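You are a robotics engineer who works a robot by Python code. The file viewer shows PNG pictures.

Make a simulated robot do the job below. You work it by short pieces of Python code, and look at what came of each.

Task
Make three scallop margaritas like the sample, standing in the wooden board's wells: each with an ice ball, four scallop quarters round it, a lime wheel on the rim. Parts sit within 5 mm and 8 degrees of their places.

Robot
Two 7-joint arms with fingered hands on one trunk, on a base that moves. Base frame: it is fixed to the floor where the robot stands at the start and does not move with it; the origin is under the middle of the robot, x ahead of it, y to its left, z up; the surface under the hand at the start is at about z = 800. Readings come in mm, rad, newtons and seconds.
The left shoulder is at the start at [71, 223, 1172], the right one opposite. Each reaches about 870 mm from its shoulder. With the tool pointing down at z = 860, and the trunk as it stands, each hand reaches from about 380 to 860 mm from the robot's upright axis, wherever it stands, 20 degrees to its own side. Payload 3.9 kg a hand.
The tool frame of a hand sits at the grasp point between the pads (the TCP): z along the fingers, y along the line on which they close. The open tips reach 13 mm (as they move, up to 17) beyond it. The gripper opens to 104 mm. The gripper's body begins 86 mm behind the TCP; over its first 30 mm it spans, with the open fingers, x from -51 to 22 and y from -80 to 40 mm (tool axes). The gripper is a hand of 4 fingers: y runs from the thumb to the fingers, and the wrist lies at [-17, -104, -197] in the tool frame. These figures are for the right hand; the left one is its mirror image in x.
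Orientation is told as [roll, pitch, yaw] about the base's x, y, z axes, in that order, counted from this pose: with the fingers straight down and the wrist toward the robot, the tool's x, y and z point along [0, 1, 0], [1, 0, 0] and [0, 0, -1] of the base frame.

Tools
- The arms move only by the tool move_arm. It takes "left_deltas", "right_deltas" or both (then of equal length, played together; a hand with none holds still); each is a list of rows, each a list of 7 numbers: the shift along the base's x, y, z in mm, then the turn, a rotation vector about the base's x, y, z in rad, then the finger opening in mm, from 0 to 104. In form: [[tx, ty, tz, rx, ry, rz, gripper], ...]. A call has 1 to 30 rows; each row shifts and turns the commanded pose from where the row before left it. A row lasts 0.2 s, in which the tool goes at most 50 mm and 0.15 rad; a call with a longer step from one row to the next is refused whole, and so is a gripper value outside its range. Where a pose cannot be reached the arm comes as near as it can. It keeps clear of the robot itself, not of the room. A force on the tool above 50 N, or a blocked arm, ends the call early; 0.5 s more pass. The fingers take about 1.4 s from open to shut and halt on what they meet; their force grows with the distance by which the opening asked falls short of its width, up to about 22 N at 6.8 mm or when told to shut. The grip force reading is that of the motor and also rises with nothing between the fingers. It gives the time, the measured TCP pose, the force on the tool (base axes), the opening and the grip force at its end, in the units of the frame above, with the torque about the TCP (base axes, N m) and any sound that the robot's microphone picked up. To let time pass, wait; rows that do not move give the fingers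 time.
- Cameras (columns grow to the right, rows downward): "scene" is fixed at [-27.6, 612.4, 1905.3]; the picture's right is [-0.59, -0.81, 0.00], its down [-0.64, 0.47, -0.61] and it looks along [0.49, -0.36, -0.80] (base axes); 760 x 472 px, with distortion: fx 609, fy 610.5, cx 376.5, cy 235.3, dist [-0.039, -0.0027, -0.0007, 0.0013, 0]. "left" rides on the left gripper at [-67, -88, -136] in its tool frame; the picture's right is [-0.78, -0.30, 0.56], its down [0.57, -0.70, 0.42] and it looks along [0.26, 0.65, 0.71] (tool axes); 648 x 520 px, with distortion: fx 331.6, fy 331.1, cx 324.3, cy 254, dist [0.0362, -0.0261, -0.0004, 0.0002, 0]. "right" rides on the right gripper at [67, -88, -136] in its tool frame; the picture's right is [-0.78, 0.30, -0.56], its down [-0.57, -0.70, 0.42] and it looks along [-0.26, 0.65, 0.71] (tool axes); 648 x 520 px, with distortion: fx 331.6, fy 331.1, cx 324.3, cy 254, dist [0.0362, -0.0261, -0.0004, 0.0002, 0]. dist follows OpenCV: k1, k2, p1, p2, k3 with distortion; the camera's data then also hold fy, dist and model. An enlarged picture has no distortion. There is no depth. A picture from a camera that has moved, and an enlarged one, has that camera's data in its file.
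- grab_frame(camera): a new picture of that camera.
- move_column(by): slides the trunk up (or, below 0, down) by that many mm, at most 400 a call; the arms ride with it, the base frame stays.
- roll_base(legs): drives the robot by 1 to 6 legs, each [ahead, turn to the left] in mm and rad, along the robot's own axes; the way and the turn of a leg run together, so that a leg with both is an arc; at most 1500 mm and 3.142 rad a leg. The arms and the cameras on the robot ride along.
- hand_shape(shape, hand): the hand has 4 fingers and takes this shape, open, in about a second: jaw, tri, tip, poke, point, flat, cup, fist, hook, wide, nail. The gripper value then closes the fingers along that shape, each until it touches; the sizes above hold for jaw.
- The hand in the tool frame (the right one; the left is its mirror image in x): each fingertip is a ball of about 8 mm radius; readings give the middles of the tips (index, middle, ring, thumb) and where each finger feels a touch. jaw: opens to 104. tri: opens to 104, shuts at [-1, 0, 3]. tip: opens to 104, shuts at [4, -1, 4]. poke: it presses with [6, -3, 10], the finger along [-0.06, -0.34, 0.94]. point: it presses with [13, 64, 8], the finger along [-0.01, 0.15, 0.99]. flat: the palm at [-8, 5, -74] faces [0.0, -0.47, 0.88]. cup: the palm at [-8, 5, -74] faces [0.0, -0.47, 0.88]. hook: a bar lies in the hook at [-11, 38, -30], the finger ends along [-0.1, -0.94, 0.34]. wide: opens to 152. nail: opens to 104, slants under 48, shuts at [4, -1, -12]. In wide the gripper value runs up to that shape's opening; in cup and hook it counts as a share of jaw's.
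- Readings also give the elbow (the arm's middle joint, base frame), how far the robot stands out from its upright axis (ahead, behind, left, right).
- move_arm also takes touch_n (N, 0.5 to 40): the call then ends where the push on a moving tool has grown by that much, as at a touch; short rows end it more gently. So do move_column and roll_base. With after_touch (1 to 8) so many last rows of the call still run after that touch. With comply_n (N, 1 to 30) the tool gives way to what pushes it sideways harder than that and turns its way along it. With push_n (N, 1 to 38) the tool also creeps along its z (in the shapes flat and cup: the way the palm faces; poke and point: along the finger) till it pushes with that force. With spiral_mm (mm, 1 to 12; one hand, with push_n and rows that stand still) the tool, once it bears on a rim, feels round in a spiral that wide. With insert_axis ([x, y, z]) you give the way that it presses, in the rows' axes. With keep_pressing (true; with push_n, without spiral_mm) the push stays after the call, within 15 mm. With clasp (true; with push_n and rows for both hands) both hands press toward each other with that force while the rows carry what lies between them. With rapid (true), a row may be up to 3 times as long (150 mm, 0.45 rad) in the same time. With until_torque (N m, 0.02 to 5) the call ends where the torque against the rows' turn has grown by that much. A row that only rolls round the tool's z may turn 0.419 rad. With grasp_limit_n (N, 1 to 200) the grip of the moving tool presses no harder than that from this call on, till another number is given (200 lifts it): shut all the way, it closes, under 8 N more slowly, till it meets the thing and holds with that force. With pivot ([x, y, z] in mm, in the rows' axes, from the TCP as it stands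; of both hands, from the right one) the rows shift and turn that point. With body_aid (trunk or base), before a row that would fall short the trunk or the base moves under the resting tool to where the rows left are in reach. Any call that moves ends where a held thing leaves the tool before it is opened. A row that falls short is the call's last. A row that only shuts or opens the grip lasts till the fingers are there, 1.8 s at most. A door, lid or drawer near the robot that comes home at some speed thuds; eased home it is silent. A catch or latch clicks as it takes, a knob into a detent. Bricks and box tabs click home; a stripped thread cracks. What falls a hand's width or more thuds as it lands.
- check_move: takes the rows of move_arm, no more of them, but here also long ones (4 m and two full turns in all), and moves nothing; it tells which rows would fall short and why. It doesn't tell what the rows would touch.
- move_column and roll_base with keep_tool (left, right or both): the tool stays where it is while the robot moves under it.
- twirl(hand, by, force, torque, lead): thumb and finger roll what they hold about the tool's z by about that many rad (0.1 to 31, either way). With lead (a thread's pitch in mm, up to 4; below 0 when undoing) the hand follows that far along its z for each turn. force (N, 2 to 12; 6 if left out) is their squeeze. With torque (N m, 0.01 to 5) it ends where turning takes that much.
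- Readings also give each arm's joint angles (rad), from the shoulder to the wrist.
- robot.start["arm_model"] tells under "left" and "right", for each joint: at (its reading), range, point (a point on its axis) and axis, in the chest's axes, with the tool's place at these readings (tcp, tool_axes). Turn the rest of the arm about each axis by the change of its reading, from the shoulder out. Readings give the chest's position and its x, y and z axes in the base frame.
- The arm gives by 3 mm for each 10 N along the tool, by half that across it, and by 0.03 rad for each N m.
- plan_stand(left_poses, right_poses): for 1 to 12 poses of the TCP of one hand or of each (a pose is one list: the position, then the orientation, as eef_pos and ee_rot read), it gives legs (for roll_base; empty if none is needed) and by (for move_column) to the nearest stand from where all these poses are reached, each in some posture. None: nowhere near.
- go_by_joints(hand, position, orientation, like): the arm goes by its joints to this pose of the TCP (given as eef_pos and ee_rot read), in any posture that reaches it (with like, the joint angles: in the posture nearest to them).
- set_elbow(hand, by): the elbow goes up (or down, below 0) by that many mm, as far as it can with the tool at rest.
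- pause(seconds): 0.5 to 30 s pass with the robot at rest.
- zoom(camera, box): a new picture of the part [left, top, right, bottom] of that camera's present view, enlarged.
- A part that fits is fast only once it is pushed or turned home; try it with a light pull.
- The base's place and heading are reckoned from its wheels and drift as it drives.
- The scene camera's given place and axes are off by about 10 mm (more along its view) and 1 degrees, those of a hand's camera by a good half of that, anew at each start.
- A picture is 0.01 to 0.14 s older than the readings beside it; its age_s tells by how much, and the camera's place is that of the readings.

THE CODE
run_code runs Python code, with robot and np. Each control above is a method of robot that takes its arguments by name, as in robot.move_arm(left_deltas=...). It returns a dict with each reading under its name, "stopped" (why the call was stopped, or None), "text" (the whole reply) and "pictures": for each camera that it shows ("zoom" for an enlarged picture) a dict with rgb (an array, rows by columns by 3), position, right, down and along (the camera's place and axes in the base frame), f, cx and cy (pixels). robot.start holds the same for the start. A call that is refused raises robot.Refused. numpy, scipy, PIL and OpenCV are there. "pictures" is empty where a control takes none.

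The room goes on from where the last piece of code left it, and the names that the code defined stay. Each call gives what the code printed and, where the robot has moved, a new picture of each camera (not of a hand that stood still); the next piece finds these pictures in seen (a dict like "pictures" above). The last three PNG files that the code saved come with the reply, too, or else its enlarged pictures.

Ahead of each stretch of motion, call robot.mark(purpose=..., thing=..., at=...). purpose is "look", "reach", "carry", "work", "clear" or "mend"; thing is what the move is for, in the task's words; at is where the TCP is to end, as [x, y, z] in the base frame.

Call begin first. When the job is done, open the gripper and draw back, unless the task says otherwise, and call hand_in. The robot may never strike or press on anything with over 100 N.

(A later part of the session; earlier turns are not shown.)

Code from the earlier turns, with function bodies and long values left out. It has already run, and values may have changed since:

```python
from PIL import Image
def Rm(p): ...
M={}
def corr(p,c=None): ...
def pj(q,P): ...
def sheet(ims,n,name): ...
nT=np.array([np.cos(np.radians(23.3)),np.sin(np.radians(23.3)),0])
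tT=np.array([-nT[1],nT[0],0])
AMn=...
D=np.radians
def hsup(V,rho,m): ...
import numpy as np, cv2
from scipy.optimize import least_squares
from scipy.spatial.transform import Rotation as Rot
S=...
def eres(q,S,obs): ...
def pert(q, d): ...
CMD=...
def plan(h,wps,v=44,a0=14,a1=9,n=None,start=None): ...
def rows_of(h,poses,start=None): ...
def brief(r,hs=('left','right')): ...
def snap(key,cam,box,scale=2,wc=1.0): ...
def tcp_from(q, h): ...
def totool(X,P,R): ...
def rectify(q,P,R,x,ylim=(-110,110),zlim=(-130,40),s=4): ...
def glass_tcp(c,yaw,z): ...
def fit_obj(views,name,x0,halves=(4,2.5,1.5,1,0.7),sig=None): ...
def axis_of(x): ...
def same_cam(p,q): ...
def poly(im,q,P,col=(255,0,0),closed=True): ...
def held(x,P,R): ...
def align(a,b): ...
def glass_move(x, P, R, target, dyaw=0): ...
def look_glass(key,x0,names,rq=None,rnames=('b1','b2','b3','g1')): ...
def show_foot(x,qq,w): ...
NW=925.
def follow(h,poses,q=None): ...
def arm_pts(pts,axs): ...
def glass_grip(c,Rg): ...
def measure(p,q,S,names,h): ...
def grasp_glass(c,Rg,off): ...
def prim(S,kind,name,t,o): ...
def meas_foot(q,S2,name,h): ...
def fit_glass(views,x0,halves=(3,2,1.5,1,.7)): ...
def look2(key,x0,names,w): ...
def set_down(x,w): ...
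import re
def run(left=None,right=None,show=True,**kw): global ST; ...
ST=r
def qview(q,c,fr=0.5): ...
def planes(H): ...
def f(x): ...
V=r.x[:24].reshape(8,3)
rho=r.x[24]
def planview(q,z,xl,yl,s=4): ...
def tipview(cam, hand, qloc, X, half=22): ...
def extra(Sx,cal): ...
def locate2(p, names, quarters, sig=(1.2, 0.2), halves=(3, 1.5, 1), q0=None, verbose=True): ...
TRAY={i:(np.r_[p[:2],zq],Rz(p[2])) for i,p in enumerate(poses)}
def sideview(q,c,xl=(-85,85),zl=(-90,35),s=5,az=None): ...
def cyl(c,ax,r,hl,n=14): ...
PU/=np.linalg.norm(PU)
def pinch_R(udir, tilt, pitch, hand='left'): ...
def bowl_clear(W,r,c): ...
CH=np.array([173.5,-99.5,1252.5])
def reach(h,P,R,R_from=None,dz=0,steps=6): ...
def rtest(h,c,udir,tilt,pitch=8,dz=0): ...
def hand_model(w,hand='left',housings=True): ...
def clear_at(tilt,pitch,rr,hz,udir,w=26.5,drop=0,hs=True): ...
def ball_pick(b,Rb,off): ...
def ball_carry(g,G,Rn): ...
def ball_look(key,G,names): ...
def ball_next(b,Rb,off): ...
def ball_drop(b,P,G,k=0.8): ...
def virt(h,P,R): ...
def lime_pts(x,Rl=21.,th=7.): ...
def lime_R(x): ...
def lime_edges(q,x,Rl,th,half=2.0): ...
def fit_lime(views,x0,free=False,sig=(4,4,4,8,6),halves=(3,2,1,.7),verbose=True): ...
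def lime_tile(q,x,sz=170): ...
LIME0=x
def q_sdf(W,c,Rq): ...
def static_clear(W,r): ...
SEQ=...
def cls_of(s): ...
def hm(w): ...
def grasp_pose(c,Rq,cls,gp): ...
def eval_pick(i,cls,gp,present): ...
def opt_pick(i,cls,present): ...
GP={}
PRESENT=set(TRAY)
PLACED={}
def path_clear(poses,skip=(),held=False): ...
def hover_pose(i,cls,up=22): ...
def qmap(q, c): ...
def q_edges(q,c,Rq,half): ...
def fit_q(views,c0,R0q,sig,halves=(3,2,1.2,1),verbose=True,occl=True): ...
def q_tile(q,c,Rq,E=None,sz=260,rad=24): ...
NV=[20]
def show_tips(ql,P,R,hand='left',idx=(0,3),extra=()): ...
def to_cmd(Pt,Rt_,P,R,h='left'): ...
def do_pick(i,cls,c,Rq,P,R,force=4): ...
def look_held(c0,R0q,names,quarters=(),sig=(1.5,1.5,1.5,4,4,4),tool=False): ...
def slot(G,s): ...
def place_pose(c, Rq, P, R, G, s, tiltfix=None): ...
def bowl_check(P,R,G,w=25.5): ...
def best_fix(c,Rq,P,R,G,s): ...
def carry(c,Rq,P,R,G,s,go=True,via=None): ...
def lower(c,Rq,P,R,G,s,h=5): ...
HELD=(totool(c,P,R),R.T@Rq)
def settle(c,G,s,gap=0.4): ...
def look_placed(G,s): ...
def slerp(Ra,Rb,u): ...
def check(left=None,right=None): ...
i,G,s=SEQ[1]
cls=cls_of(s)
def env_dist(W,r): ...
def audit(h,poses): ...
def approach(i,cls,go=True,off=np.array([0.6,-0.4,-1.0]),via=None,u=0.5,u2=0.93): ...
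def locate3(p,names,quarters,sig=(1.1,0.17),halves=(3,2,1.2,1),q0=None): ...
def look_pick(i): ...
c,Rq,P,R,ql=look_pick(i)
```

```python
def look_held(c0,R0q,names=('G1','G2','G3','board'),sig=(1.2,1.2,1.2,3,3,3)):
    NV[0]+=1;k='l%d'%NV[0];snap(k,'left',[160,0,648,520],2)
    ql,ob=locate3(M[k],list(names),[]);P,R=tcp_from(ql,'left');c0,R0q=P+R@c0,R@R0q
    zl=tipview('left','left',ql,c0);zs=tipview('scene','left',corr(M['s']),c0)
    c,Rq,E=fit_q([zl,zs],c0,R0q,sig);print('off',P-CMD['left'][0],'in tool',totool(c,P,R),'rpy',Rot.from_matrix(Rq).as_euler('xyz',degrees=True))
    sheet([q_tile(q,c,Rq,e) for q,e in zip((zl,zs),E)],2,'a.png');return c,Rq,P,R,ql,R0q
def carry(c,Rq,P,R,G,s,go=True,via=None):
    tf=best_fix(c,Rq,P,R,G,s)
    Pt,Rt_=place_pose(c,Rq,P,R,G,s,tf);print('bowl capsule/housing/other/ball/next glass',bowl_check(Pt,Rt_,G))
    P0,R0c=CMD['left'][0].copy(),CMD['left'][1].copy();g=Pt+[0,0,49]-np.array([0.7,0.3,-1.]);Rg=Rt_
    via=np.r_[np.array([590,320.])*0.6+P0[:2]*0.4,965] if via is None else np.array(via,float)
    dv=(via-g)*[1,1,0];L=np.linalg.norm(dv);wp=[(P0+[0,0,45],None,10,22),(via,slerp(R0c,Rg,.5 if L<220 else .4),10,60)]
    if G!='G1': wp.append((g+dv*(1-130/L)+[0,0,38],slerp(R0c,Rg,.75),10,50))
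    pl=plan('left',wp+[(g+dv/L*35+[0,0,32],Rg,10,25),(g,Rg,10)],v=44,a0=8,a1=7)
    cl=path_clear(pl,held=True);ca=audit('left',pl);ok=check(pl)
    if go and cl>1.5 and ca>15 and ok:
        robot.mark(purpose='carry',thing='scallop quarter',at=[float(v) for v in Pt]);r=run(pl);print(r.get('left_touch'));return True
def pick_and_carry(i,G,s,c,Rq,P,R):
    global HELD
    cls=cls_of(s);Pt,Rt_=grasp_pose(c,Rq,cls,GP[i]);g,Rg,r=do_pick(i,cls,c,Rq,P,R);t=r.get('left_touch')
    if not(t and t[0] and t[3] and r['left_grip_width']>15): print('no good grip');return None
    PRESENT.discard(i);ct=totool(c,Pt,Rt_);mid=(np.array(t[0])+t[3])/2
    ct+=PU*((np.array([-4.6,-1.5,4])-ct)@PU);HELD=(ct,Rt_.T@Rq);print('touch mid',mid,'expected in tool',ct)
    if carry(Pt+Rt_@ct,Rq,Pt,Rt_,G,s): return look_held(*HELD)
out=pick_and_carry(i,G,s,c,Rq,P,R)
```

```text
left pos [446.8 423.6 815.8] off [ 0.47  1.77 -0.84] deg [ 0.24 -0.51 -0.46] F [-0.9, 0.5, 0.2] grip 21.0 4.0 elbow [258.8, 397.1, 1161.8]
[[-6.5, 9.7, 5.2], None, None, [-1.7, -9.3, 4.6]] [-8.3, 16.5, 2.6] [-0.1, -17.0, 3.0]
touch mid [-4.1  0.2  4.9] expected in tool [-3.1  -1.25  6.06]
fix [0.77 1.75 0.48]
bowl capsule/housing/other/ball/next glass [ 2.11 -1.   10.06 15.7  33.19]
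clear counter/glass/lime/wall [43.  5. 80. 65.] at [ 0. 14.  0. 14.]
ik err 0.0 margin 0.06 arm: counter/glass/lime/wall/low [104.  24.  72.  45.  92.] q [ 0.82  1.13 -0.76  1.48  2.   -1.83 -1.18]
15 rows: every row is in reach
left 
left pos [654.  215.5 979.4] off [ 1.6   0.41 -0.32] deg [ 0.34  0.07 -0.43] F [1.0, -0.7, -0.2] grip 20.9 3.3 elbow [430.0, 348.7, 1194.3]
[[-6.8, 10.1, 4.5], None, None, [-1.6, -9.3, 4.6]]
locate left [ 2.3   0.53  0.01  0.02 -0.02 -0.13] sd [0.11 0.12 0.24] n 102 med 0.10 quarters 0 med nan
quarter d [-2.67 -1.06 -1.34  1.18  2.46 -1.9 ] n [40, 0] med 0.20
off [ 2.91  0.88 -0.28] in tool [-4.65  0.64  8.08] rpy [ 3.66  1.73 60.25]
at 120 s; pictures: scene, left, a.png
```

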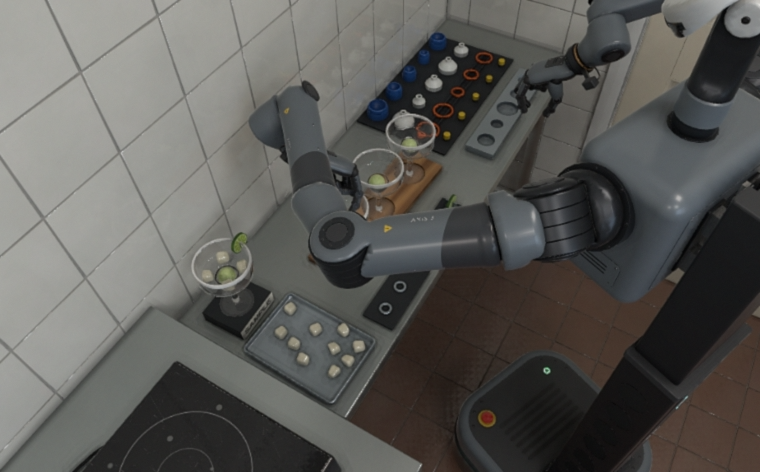

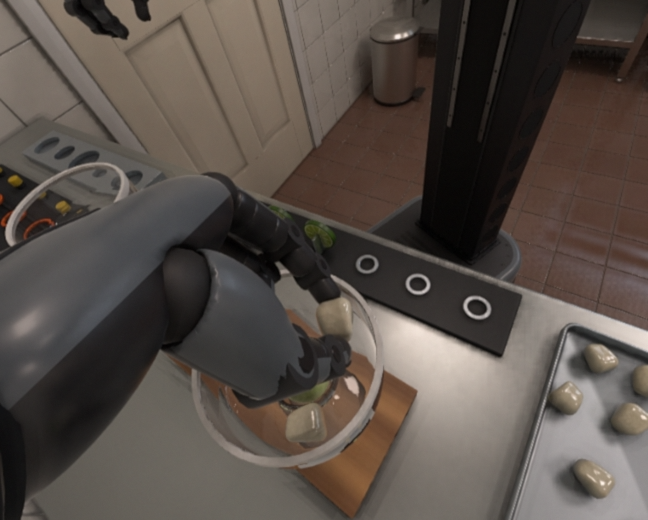

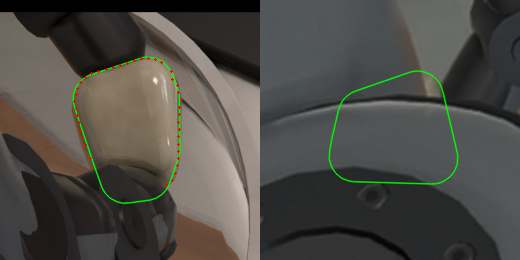

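```python
def trust(out):
    c,Rq,P,R,ql,R0q=out;dv=Rot.from_matrix(Rq@R0q.T).as_rotvec();big=np.degrees(np.linalg.norm(dv))>7
    if big: print('NOTE turned in the pinch',np.degrees(dv))
    Rq=Rot.from_rotvec(dv*(0.8 if big else 0.15)).as_matrix()@R0q
    return c,Rq,P,R
c,Rq,P,R=trust(out);HELD=(totool(c,P,R),R.T@Rq)
r=lower(c,Rq,P,R,G,s);print(r.get('left_touch'),r['left_joint angles'])
out=look_held(*HELD);c,Rq,P,R=trust(out);print('to go',slot(G,s)[0]-c)
```

```text
fix [ 0.43 -0.26 -0.16]
bowl [ 2.75 -1.    9.   17.59 33.  ]
left pos [653.3 216.  937.7] off [0.62 0.59 1.21] deg [ 0.41 -0.   -0.48] F [0.1, 0.6, 0.7] grip 20.9 3.7 elbow [426.4, 344.0, 1178.5]
[[-6.7, 10.7, 5.1], None, None, [-1.5, -10.3, 5.9]] [0.773, 1.082, -0.784, 1.466, 1.902, -1.763, -1.225]
locate left [ 1.6   0.28 -0.27  0.05 -0.1  -0.08] sd [0.1  0.15 0.28] n 90 med 0.12 quarters 0 med nan
quarter d [ 0.18 -0.38 -0.28 -0.44  0.63 -0.72] n [41, 0] med 0.28
off [1.57 0.81 0.32] in tool [-4.29  0.98  8.2 ] rpy [ 0.7   0.3  61.14]
to go [ 1.15  0.44 -5.31]
at 121 s; pictures: scene, left, a.png
```

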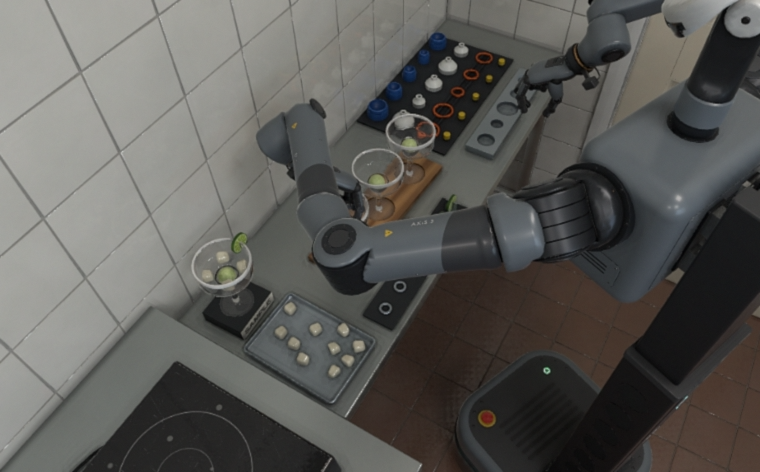

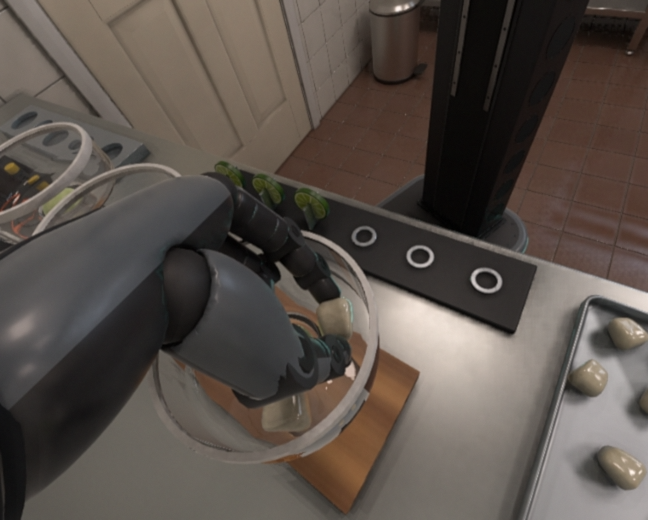

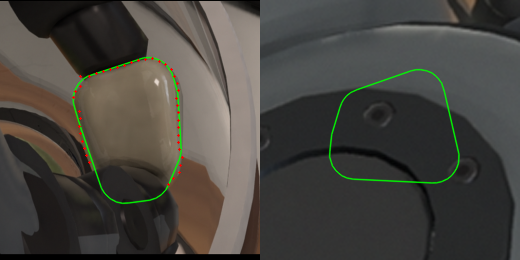

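```python
def verify(slots,views=()):
    ims=[]
    for G_,s_ in slots:
        c0,R0q=slot(G_,s_);vs=[tipview('scene','left',corr(M['s']),c0)]+[v[(G_,s_)] for v in views if (G_,s_) in v]
        print(G_,s_,end=' ');c,Rq,E=fit_q(vs,c0,R0q,[3,3,.4,1,1,8]);PLACED[(G_,s_)]=(c,Rq);ims+=[q_tile(q,c,Rq,e,200) for q,e in zip(vs,E)]
    sheet(ims,6,'b.png')
LV={}
def keep_view(G,s):
    NV[0]+=1;k='l%d'%NV[0];snap(k,'left',[160,0,648,520],2)
    ql,ob=locate3(M[k],['G1','G2','G3','board'],[]);LV[(G,s)]=tipview('left','left',ql,slot(G,s)[0]);PLACED[(G,s)]=slot(G,s)
r=settle(c,G,s,gap=-0.4);keep_view(G,s);done=(G,s)
i,G,s=SEQ[2];cls=cls_of(s);GP[4][0]=-14
if approach(i,cls): 
    verify([done],[LV]);c,Rq,P,R,ql=look_pick(i)
```

```text
left pos [654.7 216.9 931. ] off [1.22 1.18 0.21] deg [ 0.41  0.   -0.36] F [0.8, 0.5, -0.1] grip 20.9 3.8 elbow [428.5, 345.9, 1179.1]
left pos [659.4 215.4 981.1] off [0.38 1.98 0.31] deg [ 0.41 -0.   -0.48] F [-0.5, -0.5, 0.0] grip 27.1 0.0 elbow [430.4, 347.2, 1197.7]
locate left [ 0.94  0.69 -0.01  0.   -0.16  0.07] sd [0.11 0.14 0.24] n 84 med 0.10 quarters 0 med nan
clear counter/glass/lime/wall [ 9. 25. 84. 69.] at [22.   2.5  9.5  0. ]
ik err 3.5 margin 0.02 arm: counter/glass/lime/wall/low [ 78. 142. 130.  46. 117.] q [-0.96  2.21 -0.14  2.01  2.84  0.42 -0.07]
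24 rows: every row is in reach
left 
left pos [504.9 432.4 841.1] off [-1.35  1.85  0.65] deg [-0.62  0.24 -0.43] F [-0.2, -0.3, 0.9] grip 30.5 0.0 elbow [308.8, 380.5, 1366.0]
G1 135 quarter d [ 0.1   1.46 -0.12 -0.21  0.08 -0.77] n [0, 41] med 0.19
locate left [ 1.14 -0.77 -0.62 -0.15  0.09 -0.16] sd [0.13 0.11 0.27] n 36 med 0.07 quarters 8 med 0.16
quarter d [ 0.07 -0.18  0.07 -0.   -0.06  1.62] n [35, 0] med 0.16
off [ 1.02  0.1  -0.58] fused [-0.08  0.75 -0.06]
at 129 s; pictures: scene, left, b.png, a.png
```

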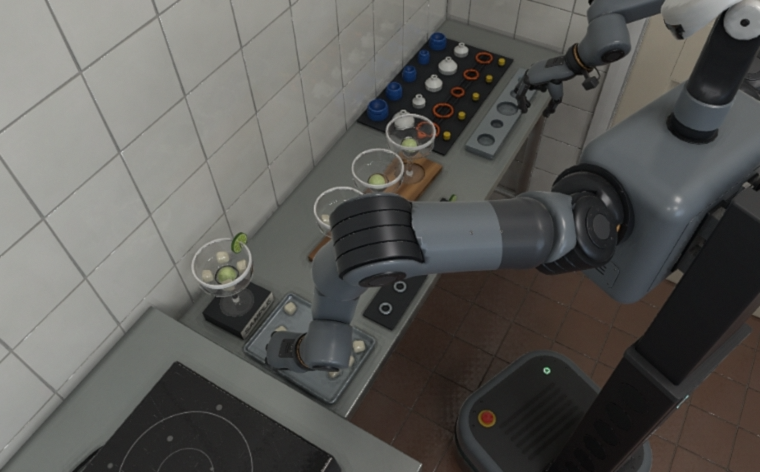

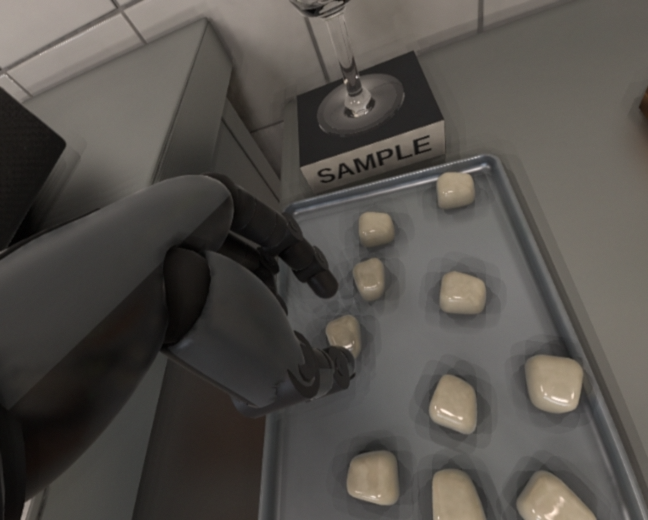

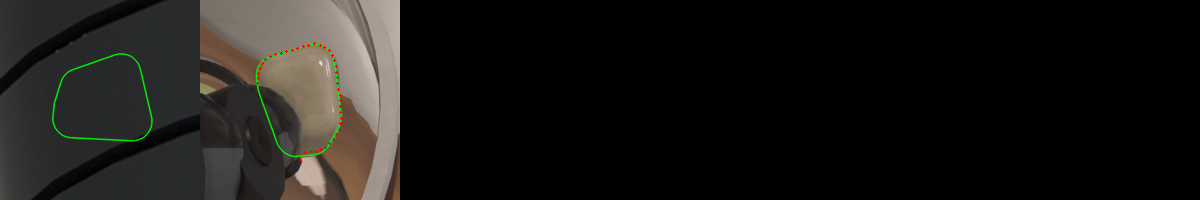

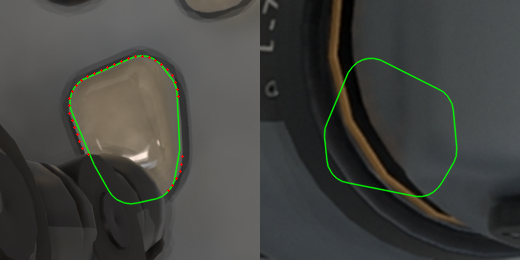

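```python
print(ST['left_joint angles'],AMn['left']['rg'].T)
Pt,Rt_=grasp_pose(c,Rq,cls,GP[i]);print(np.array(eval_pick(i,cls,GP[i],PRESENT)))
g_,Rg_=to_cmd(Pt,Rt_,P,R);check([(g_,Rg_,29)])
ct=totool(c,Pt,Rt_);carry(c,Rq,Pt,Rt_,G,s,go=False)
```

```text
[-0.906, 2.175, -0.173, 2.0, 2.862, 0.382, -0.117] [[-1.15 -0.4  -2.57  0.03 -2.86 -2.01 -3.  ]
 [ 2.97  2.57  2.57  2.51  2.86  2.01  3.  ]]
[19.67  6.2   3.79  6.57  3.66]
1 rows: left hand would fall short: row 1 (row 1: joint 1, 5 at its end (1 is at the shoulder); short by 6.0 mm and 0.017 rad; another posture of the arm reaches the last pose; with body_aid the robot looks for a place from which the rows are in reach)
left 
fix [ 8.19  0.07 -0.53]
bowl capsule/housing/other/ball/next glass [ 1.47 -2.19 11.05 16.86 23.82]
clear counter/glass/lime/wall [ 11.   5.  86. 164.] at [ 0. 15.  8. 15.]
ik err 0.9 margin 0.02 arm: counter/glass/lime/wall/low [ 84. 170. 167. 190. 123.] q [ 0.82  1.77 -1.15  2.18  1.76 -0.5   0.35]
16 rows: every row is in reach
left
at 129 s; pictures: scene
```

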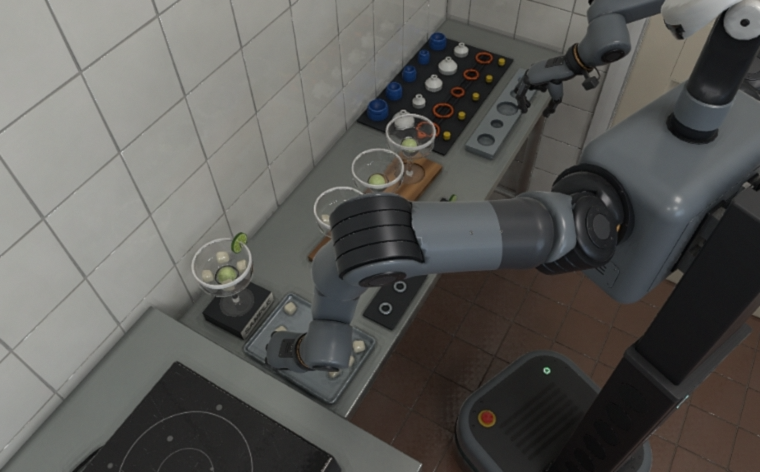

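```python
def reachable(poses,h='left'):
    r=robot.check_move(**{h+'_deltas':rows_of(h,poses)});t=r['text']
    return 'ok' if 'every row is in reach' in t else re.search(r'short by ([\d.]+) mm',t).group(1)
for tilt in(-17,-14,-10):
    row=[]
    for pitch in(-4,1.4,6,10):
        for skew in(-5,1,7):
            gp=GP[i].copy();gp[:3]=tilt,pitch,skew;Pt,Rt_=grasp_pose(c,Rq,cls,gp);g_,Rg_=to_cmd(Pt,Rt_,P,R)
            row.append('p%g s%g:%s'%(pitch,skew,reachable([(g_+[0,0,12],Rg_,29),(g_,Rg_,29)])))
    print(tilt,row)
```

```text
-17 ['p-4 s-5:ok', 'p-4 s1:7.0', 'p-4 s7:14.0', 'p1.4 s-5:4.0', 'p1.4 s1:4.0', 'p1.4 s7:10.0', 'p6 s-5:3.0', 'p6 s1:3.0', 'p6 s7:6.0', 'p10 s-5:4.0', 'p10 s1:5.0', 'p10 s7:5.0']
-14 ['p-4 s-5:ok', 'p-4 s1:10.0', 'p-4 s7:4.0', 'p1.4 s-5:3.0', 'p1.4 s1:7.0', 'p1.4 s7:11.0', 'p6 s-5:ok', 'p6 s1:5.0', 'p6 s7:12.0', 'p10 s-5:3.0', 'p10 s1:4.0', 'p10 s7:9.0']
-10 ['p-4 s-5:7.0', 'p-4 s1:3.0', 'p-4 s7:6.0', 'p1.4 s-5:5.0', 'p1.4 s1:11.0', 'p1.4 s7:5.0', 'p6 s-5:5.0', 'p6 s1:12.0', 'p6 s7:5.0', 'p10 s-5:5.0', 'p10 s1:10.0', 'p10 s7:14.0']
at 129 s; pictures: scene
```

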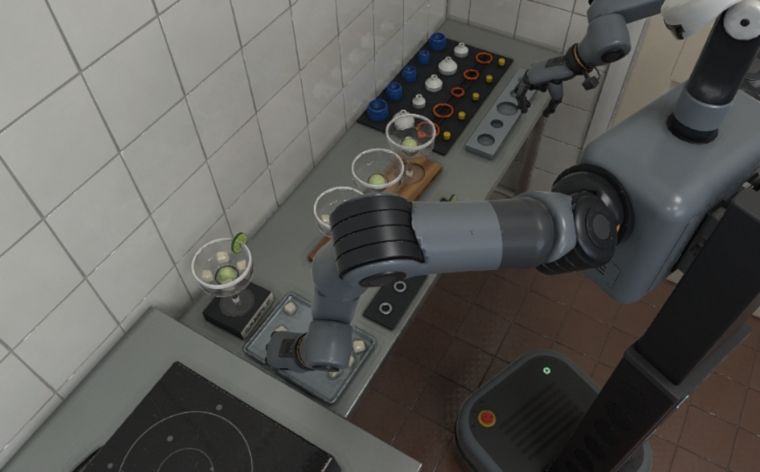

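```python
Pt,Rt_=grasp_pose(c,Rq,cls,GP[i]);print(Pt-P)
dz=float((Pt-P)[2]);r=robot.move_column(by=dz);ST=r
for h in CMD: CMD[h][0]=CMD[h][0]+[0,0,dz]
brief(r,['left']);CH[2]+=dz
g,Rg=CMD['left'][0].copy(),CMD['left'][1]
r=run([(g,Rg,x) for x in(25.5,22,18.5,10,10)],grasp_limit_n=4);t=r.get('left_touch');print(t,r['chest position'])
if t and t[0] and t[3]:
    PRESENT.discard(i);Pt=P+[0,0,dz];Rt_=R;ct=totool(c,Pt,Rt_);ct+=PU*((np.array([-4.6,-.7,4])-ct)@PU);HELD=(ct,Rt_.T@Rq);print(ct)
    if carry(Pt+Rt_@ct,Rq,Pt,Rt_,G,s): out=look_held(*HELD);print(ST['left_joint angles'])
```

```text
[ -0.45  -0.75 -22.35]
left pos [505.9 431.2 817.3] off [-0.35  0.65 -0.8 ] deg [-0.62  0.24 -0.43] F [-1.0, 0.0, 0.4] grip 30.5 0.1 elbow [316.6, 376.1, 1349.5]
left pos [506.1 431.5 817. ] off [-0.15  0.95 -1.1 ] deg [-0.62  0.24 -0.43] F [1.2, 0.2, -0.9] grip 21.6 3.6 elbow [316.4, 375.9, 1348.9]
[[-7.5, 9.6, 4.0], None, None, [-2.3, -10.8, 4.6]] [173.1, -100.7, 1229.1]
[-3.44 -0.52  6.2 ]
fix [7.99 1.5  0.19]
bowl capsule/housing/other/ball/next glass [ 2.07 -1.   10.18 16.74 23.86]
clear counter/glass/lime/wall [  6.   5.  86. 163.] at [ 0. 15.  8. 15.]
ik err 0.0 margin 0.03 arm: counter/glass/lime/wall/low [ 62. 166. 164. 188. 101.] q [ 1.06  1.82 -1.35  2.19  1.89 -0.5   0.25]
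16 rows: every row is in reach
left 
left pos [666.5 179.2 979.3] off [-0.64  0.1  -0.62] deg [ 0.19  0.34 -0.38] F [1.4, -0.3, 0.0] grip 20.3 4.0 elbow [302.7, 398.8, 1304.2]
[[-6.6, 10.0, 4.6], None, None, [-1.9, -11.5, 4.8]]
locate left [ 0.33  0.49 -0.71  0.06  0.12 -0.13] sd [0.06 0.06 0.1 ] n 291 med 0.09 quarters 0 med nan
quarter d [ 0.56  0.12 -0.65  0.02  0.62 -1.35] n [39, 0] med 0.16
off [ 0.18  0.79 -0.72] in tool [-2.93  0.01  6.66] rpy [  8.28   0.56 150.58]
[0.956, 1.805, -1.241, 2.183, 1.885, -0.522, 0.246]
at 136 s; pictures: scene, right, left, a.png
```

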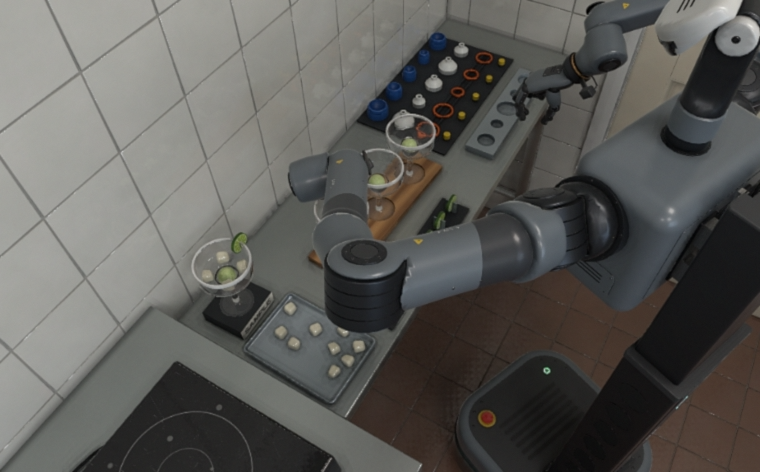

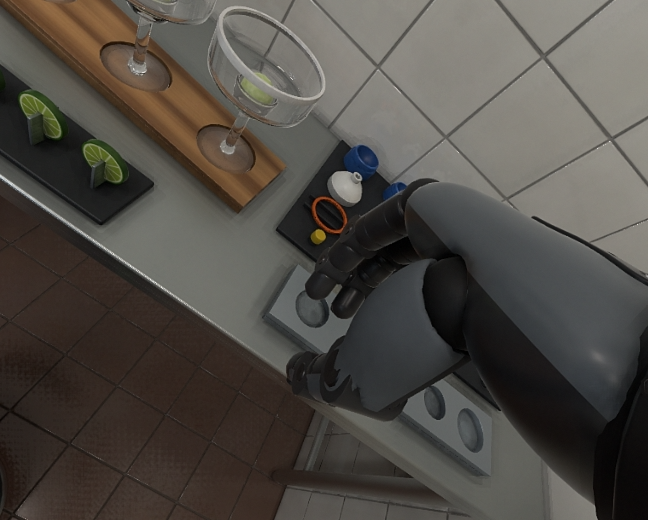

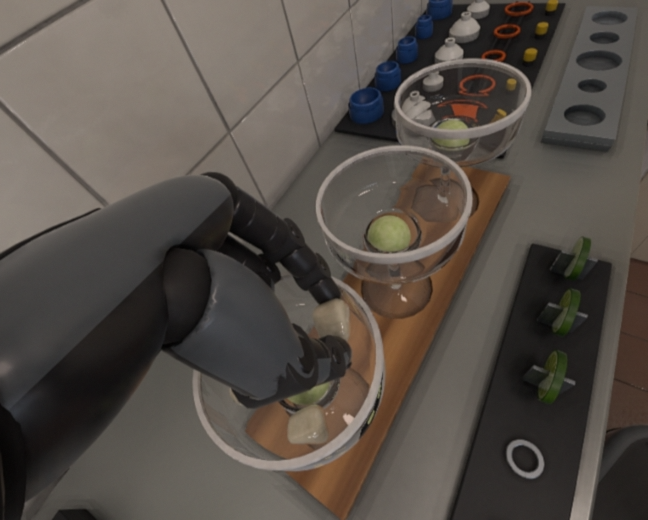

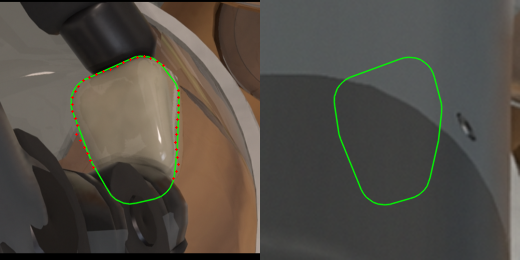

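```python
def slot_t(G,s,Rq):
    ct,Rt_=slot(G,s);z=Rq[:,2];return ct+[9*z[0],9*z[1],4.5*np.hypot(z[0],z[1])]
def place_pose(c,Rq,P,R,G,s,tiltfix=None):
    ct,Rt_=slot(G,s);Rf=np.eye(3) if tiltfix is None else Rot.from_rotvec(Rt_[:,0]*D(tiltfix[0])+Rt_[:,1]*D(tiltfix[1])+np.array([0,0,D(tiltfix[2])])).as_matrix()
    Rn=Rf@Rt_@Rq.T@R
    return slot_t(G,s,Rf@Rt_)-Rn@totool(c,P,R),Rn
def settle(c,Rq,G,s,gap=0.0):
    d=slot_t(G,s,Rq)-c+[0,0,gap];print('to go',d);d[:2]*=0.7;P0,Rg=CMD['left'][0].copy(),CMD['left'][1]
    if np.abs(d[:2]).max()>2.5 or not -9<d[2]<-1: print('check first');return False
    r=run([(P0+d*[1,1,u],Rg,10) for u in(.4,.75,1)],touch_n=2)
    P0=CMD['left'][0].copy();inw=(S[G]-c)*[1,1,0];inw/=np.linalg.norm(inw)
    robot.mark(purpose='clear',thing='scallop quarter',at=[float(v) for v in P0+[0,0,50]])
    rel=[(P0,Rg,w) for w in(21,26,26)]
    pl=rel+plan('left',[(P0+[0,0,16],Rg,26,8),(P0+inw*6+[0,0,50],Rg,26)],start=rel[-1],v=22,a0=5,a1=12)
    run(pl,show=False);return True
def lower(c,Rq,P,R,G,s,h=5):
    tf=best_fix(c,Rq,P,R,G,s);Pt,Rt_=place_pose(c,Rq,P,R,G,s,tf);b=bowl_check(Pt,Rt_,G);print('bowl',b)
    g,Rg=to_cmd(Pt+[0,0,h],Rt_,P,R)
    pl=plan('left',[(g+[0,0,32],Rg,10,5),(g,Rg,10)],v=15,a0=9,a1=5)
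    if b[0]<0.8 or b[2]<1 or reachable(pl+[(g-[0,0,h+1],Rg,10)])!='ok': print('not going');return False
    r=run(pl);return bool(r.get('left_touch'))
def place(out,G,s):
    global HELD
    c,Rq,P,R=trust(out);HELD=(totool(c,P,R),R.T@Rq)
    if not lower(c,Rq,P,R,G,s): return False
    out=look_held(*HELD);c,Rq,P,R=trust(out)
    if not settle(c,Rq,G,s): return False
    keep_view(G,s);verify([(G,s)],[LV]);return True
ok=place(out,G,s)
```

```text
fix [ 6.86  0.75 -0.09]
bowl [ 2.31 -1.   10.28 17.62 24.39]
left pos [667.5 179.7 935.9] off [-0.01  0.33 -1.04] deg [ 0.14  0.59 -0.58] F [0.8, 0.0, -0.7] grip 20.3 3.5 elbow [319.3, 404.6, 1284.0]
locate left [ 0.32 -0.11 -1.05  0.06  0.18 -0.19] sd [0.07 0.06 0.09] n 273 med 0.07 quarters 0 med nan
quarter d [ 0.61  0.21 -1.04  1.24  0.87  1.21] n [42, 0] med 0.28
off [ 0.22  0.33 -1.2 ] in tool [-2.2   0.59  7.46] rpy [  6.33  -0.74 152.93]
to go [-0.56  0.23 -3.49]
left pos [667.  181.2 933.1] off [-0.12  1.67 -0.35] deg [ 0.14  0.59 -0.58] F [-0.9, -0.6, -1.2] grip 20.3 4.0 elbow [314.6, 401.6, 1283.2]
locate left [-0.01 -0.17 -0.49  0.02  0.19 -0.18] sd [0.07 0.07 0.1 ] n 297 med 0.10 quarters 0 med nan
G1 -135 quarter d [-0.22 -0.42 -0.14 -0.29 -0.31  2.92] n [0, 43] med 0.16
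at 141 s; pictures: scene, left, a.png, b.png
```

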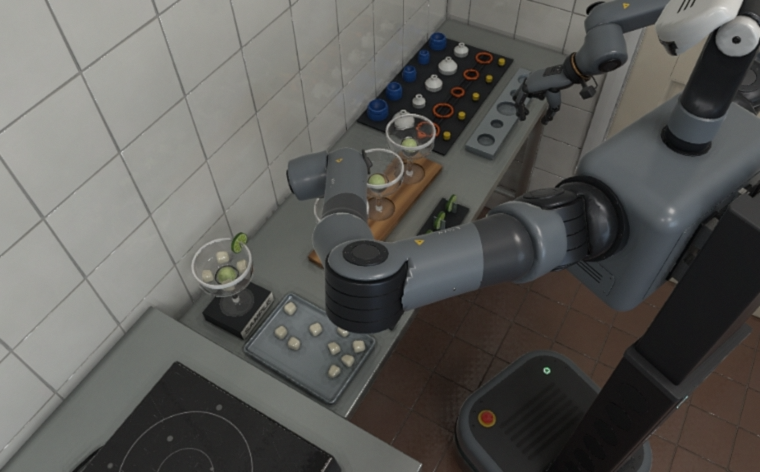

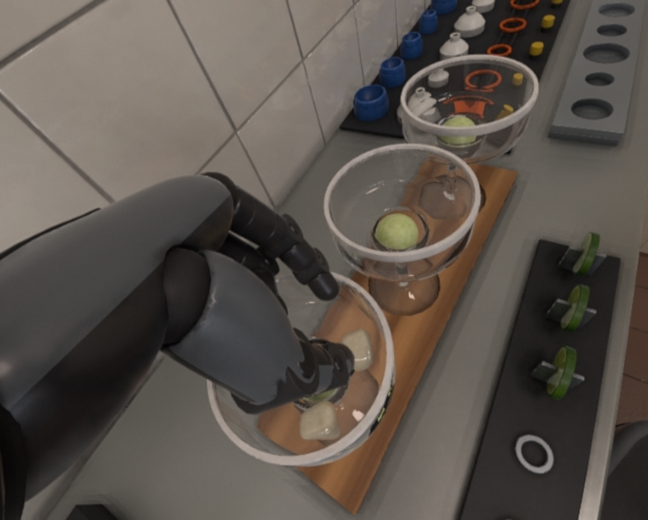

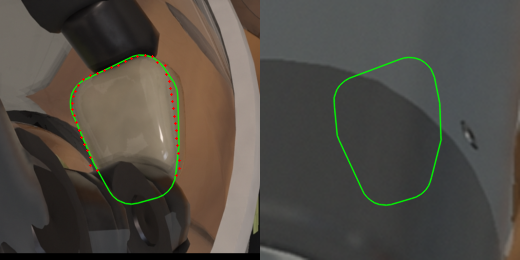

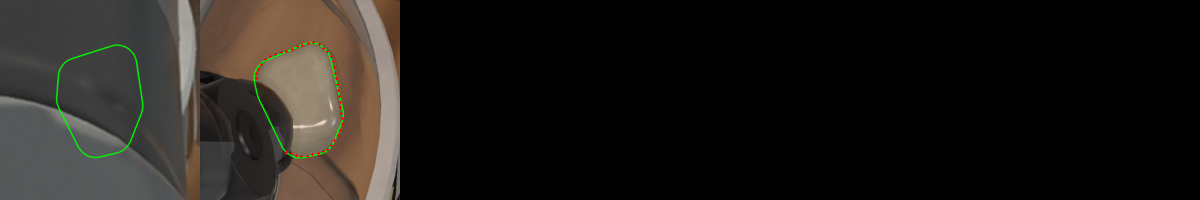

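```python
def approach(i,cls,go=True,off=np.array([0.9,0.4,-0.7]),via=None,u=0.5,u2=0.93,force=False):
    Ph,Rh=hover_pose(i,cls);Ph=Ph-off;P0,R0c=CMD['left'][0].copy(),CMD['left'][1].copy();w=GP[i][4]
    via=np.r_[np.array([590,310.])*0.65+Ph[:2]*0.35,985] if via is None else np.array(via,float)
    back=(via-Ph)*[1,1,0];back*=min(1,25/np.linalg.norm(back));wp=[(P0+[0,0,14],None,26,12)]
    if np.linalg.norm((via-P0)[:2])>230: wp.append((np.r_[(P0*.6+via*.4)[:2],1008],slerp(R0c,Rh,u*.4),w,50))
    pl=plan('left',wp+[(via,slerp(R0c,Rh,u),w,70),(Ph+back+[0,0,55],slerp(R0c,Rh,u2),w,35),(Ph,Rh,w)],v=44,a0=12,a1=8)
    full=pl+[(Ph-[0,0,12],Rh,w),(Ph-[0,0,25],Rh,w)]
    cl=path_clear(pl[1:]);ca=audit('left',full);ok=check(full);F=follow('left',full);good=F[-1][0][5]<-0.15 and F[-1][2]>0.08
    if go and cl>1.5 and ca>15 and ok and (good or force):
        robot.mark(purpose='reach',thing='scallop quarter',at=[float(v) for v in Ph-[0,0,22]]);run(pl);return True
def check(left=None,right=None):
    P={h:list(p) for h,p in(('left',left),('right',right)) if p is not None};n=max(map(len,P.values()))
    for h in P: P[h]+=[P[h][-1]]*(n-len(P[h]))
    if n>30:
        idx=np.linspace(0,n-1,30).round().astype(int);P={h:[P[h][i] for i in idx] for h in P}
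    r=robot.check_move(**{h+'_deltas':rows_of(h,P[h]) for h in P});t=r['text'].split('fingertips at')[0];ok='every row is in reach' in t
    print(n,'rows:','in reach' if ok else t[:500]);return ok
def trust(out,keep=False):
    c,Rq,P,R,ql,R0q=out;dv=Rot.from_matrix(Rq@R0q.T).as_rotvec();big=np.degrees(np.linalg.norm(dv))>7
    if big: print('NOTE turned in the pinch',np.degrees(dv))
    Rq=Rot.from_rotvec(dv*(0.8 if big else 0.15)).as_matrix()@R0q
    c0=P+R@HELD[0];d=c-c0;v=c0-ql['position'];v/=np.linalg.norm(v)
    if not big: d=(d-v*(d@v)*0.7)*(0.4 if keep else 1)
    return c0+d,Rq,P,R
def place(out,G,s):
    global HELD
    c,Rq,P,R=trust(out);HELD=(totool(c,P,R),R.T@Rq)
    if not lower(c,Rq,P,R,G,s): return False
    out=look_held(*HELD);c,Rq,P,R=trust(out,True)
    if not settle(c,Rq,G,s,gap=0.3): return False
    keep_view(G,s);verify([(G,s)],[LV]);return True
def sheet(ims,n,name):
    n=min(n,len(ims));h=max(i.shape[0] for i in ims);w=max(i.shape[1] for i in ims)
    out=np.zeros((h*int(np.ceil(len(ims)/n)),w*n,3),np.uint8)
    for k,i in enumerate(ims): out[k//n*h:k//n*h+i.shape[0],k%n*w:k%n*w+i.shape[1]]=i
    Image.fromarray(out).save(name)
i,G,s=SEQ[3];cls=cls_of(s)
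if approach(i,cls): c,Rq,P,R,ql=look_pick(i);print(ST['left_joint angles'])
```

```text
clear counter/glass/lime/wall [ 24.  26.  66. 162.] at [12.   2.   6.5  0. ]
ik err 146.0 margin 0.02 arm: counter/glass/lime/wall/low [ 40.  86. 136. 187.  81.] q [-0.02  1.75 -0.71  1.57  2.84 -0.56 -2.35]
16 rows: left hand would fall short: row 11, 12, 13, 14, 15, 16 (row 11: joint 3, 5 at its end (1 is at the shoulder); short by 4.0 mm and 0.0 rad; another posture of the arm reaches the last pose; with body_aid the robot looks for a place from which the rows are in reach)
left
at 141 s; pictures: scene
```

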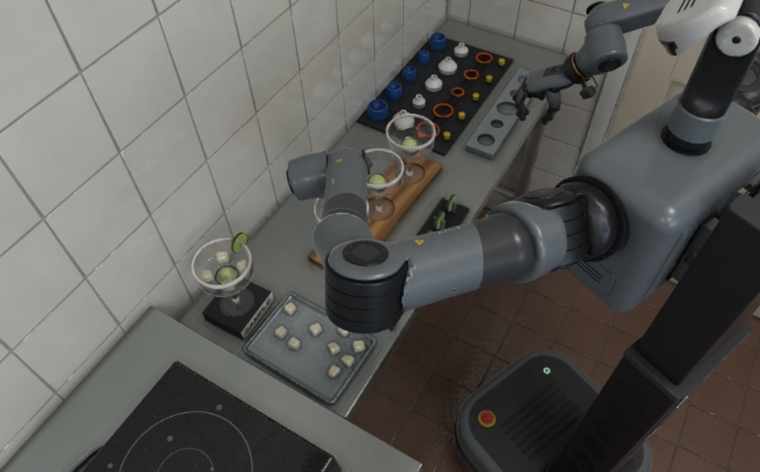

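```python
Ph,Rh=hover_pose(i,cls)
robot.mark(purpose='reach',thing='scallop quarter',at=[float(v) for v in Ph-[0,0,22]])
r=robot.set_elbow(hand='left',by=-220);ST=r;brief(r,['left']);print(r['left_joint angles'])
if approach(i,cls): c,Rq,P,R,ql=look_pick(i);print(ST['left_joint angles'])
```

```text
left pos [669.4 185.5 982.8] off [-0.06  0.44 -0.65] deg [ 0.1   0.48 -0.47] F [-0.1, 0.5, -0.7] grip 26.7 0.1 elbow [271.2, 376.4, 1089.1]
[0.003, 1.066, 0.037, 2.135, 1.354, -1.222, 0.295]
clear counter/glass/lime/wall [ 24.  26.  66. 162.] at [12.   2.   6.5  0. ]
ik err 0.0 margin 0.35 arm: counter/glass/lime/wall/low [ 35. 116. 166. 187.  76.] q [-0.39  0.8   0.4   1.72  1.53 -1.12 -1.65]
16 rows: in reach
left pos [589.7 430.1 840.9] off [ 0.88  0.1  -2.29] deg [ 0.58  0.15 -0.16] F [-0.1, -0.7, 0.4] grip 29.0 0.1 elbow [163.4, 341.6, 1054.4]
locate left [ 0.99  0.67 -0.87  0.13  0.2   0.14] sd [0.22 0.19 0.2 ] n 57 med 0.08 quarters 7 med 0.17
quarter d [-0.38  0.31  0.07 -0.01  0.03 -0.89] n [56, 0] med 0.18
off [ 1.16  1.06 -1.99] fused [ 0.24  0.43 -1.25]
[-0.401, 0.827, 0.428, 1.77, 1.532, -1.141, -1.606]
at 147 s; pictures: scene, left, a.png
```

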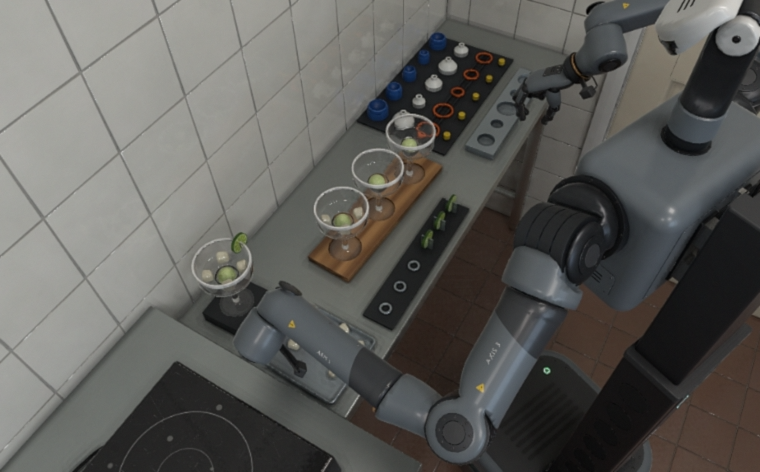

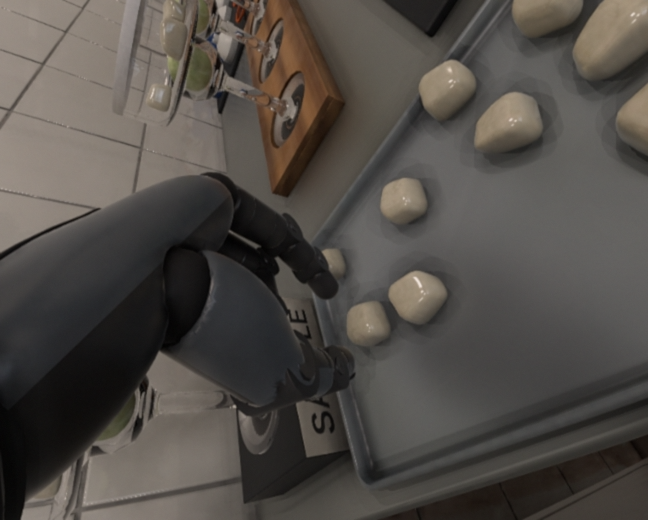

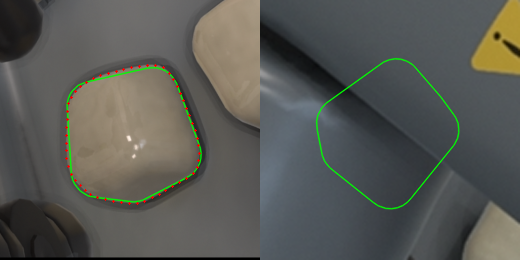

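```python
verify([('G1',45),('G1',135),('G1',-135)],[LV])
def pick_and_carry(i,G,s,c,Rq,P,R):
    global HELD,LAST
    cls=cls_of(s);Pt,Rt_=grasp_pose(c,Rq,cls,GP[i]);g,Rg,r=do_pick(i,cls,c,Rq,P,R);t=r.get('left_touch')
    if not(t and t[0] and t[3] and r['left_grip_width']>15): print('no good grip');return None
    PRESENT.discard(i);ct=totool(c,Pt,Rt_)
    ct+=PU*((np.array([-4.6,-1.5 if cls=='A' else -0.3,4])-ct)@PU);HELD=(ct,Rt_.T@Rq);LAST=(Pt+Rt_@ct,Rq,Pt,Rt_,G,s)
    if carry(*LAST): return look_held(*HELD)
out=pick_and_carry(i,G,s,c,Rq,P,R)
```

```text
G1 45 quarter d [ 0.26  0.83  0.03 -0.14  0.09  3.74] n [44] med 0.17
G1 135 quarter d [ 0.1   1.46 -0.12 -0.21  0.08 -0.77] n [0, 41] med 0.19
G1 -135 quarter d [-0.38 -0.51  0.45 -0.77 -0.29  2.37] n [56, 44] med 0.22
left pos [590.4 429.8 822.6] off [2.2  0.2  0.05] deg [ 0.61  0.2  -0.16] F [0.6, -0.4, 0.5] grip 20.0 4.1 elbow [167.9, 336.9, 1046.5]
[[-6.9, 10.7, 5.4], None, None, [-1.4, -11.2, 4.3]] [-7.9, 14.7, 4.5] [-0.2, -17.3, 2.7]
fix [ 1.62 -1.77 -0.31]
bowl capsule/housing/other/ball/next glass [ 1.82  0.16  5.91 18.11 21.63]
clear counter/glass/lime/wall [ 12.   5.  77. 141.] at [ 0.  14.   3.5 14. ]
ik err 0.0 margin 0.54 arm: counter/glass/lime/wall/low [ 44. 120. 135. 120.  85.] q [ 0.23  1.04 -0.03  1.88  1.78 -1.38 -1.52]
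15 rows: in reach
left pos [712.4 189.6 982.3] off [ 1.22  0.17 -1.6 ] deg [0.65 0.12 0.03] F [-0.1, 0.1, 0.3] grip 19.9 4.3 elbow [331.4, 363.0, 1085.9]
[[-6.4, 10.0, 5.6], None, None, [-2.0, -11.5, 4.3]]
locate left [ 0.82  1.53 -0.74  0.24  0.06 -0.04] sd [0.07 0.09 0.1 ] n 281 med 0.08 quarters 0 med nan
quarter d [-0.35 -0.58 -0.38  0.73  2.4  -0.95] n [43, 0] med 0.17
off [ 1.89  2.13 -1.42] in tool [-6.61 -1.25  6.24] rpy [  -1.28   -1.76 -119.29]
at 153 s; pictures: scene, left, b.png, a.png
```

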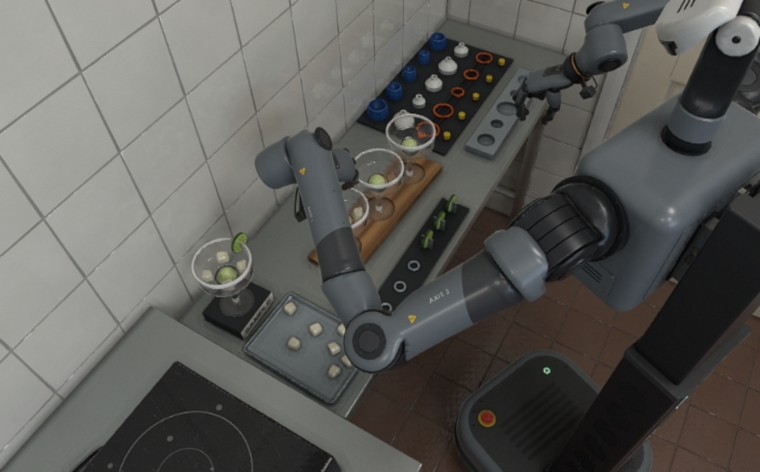

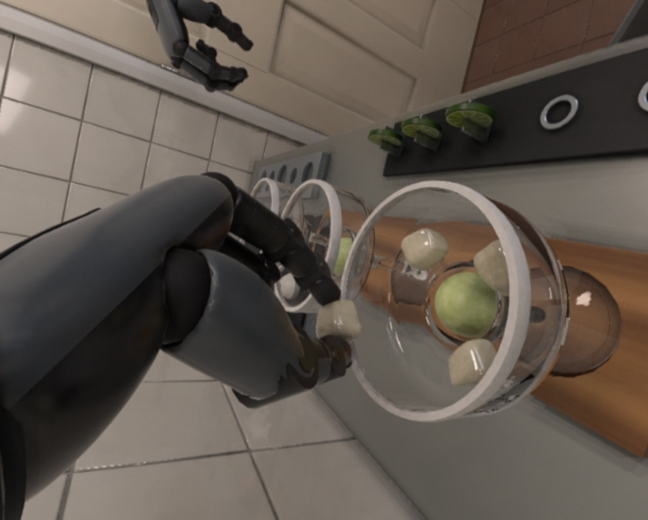

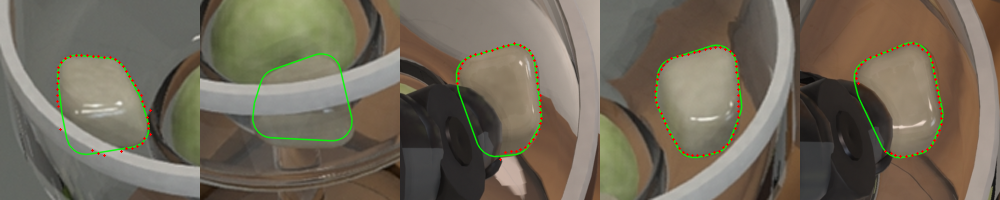

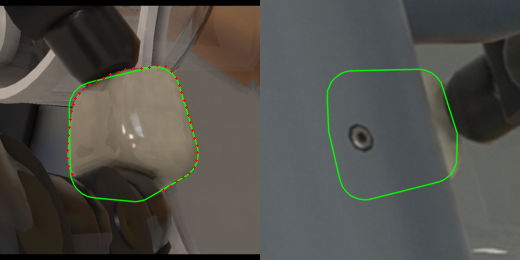

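```python
if place(out,G,s):
    i,G,s=SEQ[4];cls=cls_of(s)
    if approach(i,cls): c,Rq,P,R,ql=look_pick(i);print(ST['left_joint angles'],GP[i])
```

```text
fix [ 1.89 -1.32 -0.22]
bowl [ 1.92  0.02  5.97 18.59 21.91]
left pos [710.5 188.  938.9] off [ 0.2   0.05 -1.67] deg [0.63 0.32 0.11] F [0.6, -0.5, 0.8] grip 19.9 3.8 elbow [315.5, 355.9, 1069.9]
locate left [ 0.34  0.93 -0.94  0.17  0.14  0.03] sd [0.08 0.15 0.09] n 198 med 0.07 quarters 0 med nan
quarter d [ 0.33 -0.48 -0.3   2.28  2.93 -1.5 ] n [41, 0] med 0.22
off [ 0.3   0.47 -2.09] in tool [-6.47 -1.01  6.49] rpy [  -1.92   -0.94 -119.51]
to go [ 1.7   1.72 -4.05]
left pos [711.4 188.  936.4] off [-0.09 -1.16 -0.12] deg [0.63 0.32 0.23] F [0.0, 0.0, -0.1] grip 19.9 4.2 elbow [317.7, 355.1, 1069.2]
locate left [ 0.68  1.23 -0.12  0.18  0.07  0.02] sd [0.08 0.09 0.1 ] n 268 med 0.08 quarters 0 med nan
G1 -45 quarter d [ 0.56 -1.    0.18  0.12 -0.05  1.22] n [0, 56] med 0.12
clear counter/glass/lime/wall [113.  23. 129. 159.] at [18.   3.5  3.5  0. ]
ik err 20.0 margin 0.02 arm: counter/glass/lime/wall/low [ 82. 149. 141. 127.  63.] q [-0.67  0.3   0.08  2.24 -0.15 -1.04  0.08]
22 rows: in reach
left pos [494.7 365.7 844.9] off [ 1.14 -0.85 -0.54] deg [-0.33  0.72 -0.1 ] F [0.3, 0.2, -0.3] grip 27.1 0.0 elbow [67.6, 274.4, 1049.9]
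locate left [ 0.44 -0.81 -1.09 -0.04  0.2  -0.  ] sd [0.13 0.22 0.24] n 16 med 0.14 quarters 8 med 0.15
quarter d [-0.05  0.16 -0.1  -0.05 -0.11 -1.13] n [56, 38] med 0.19
off [ 0.79 -0.9  -1.32] fused [ 0.3  -0.1  -0.37]
[-0.738, 0.625, 0.033, 2.311, -0.063, -1.093, 0.363] [24.71  9.66  1.56 14.66 27.25  1.27  0.56]
at 162 s; pictures: scene, left, b.png, a.png
```

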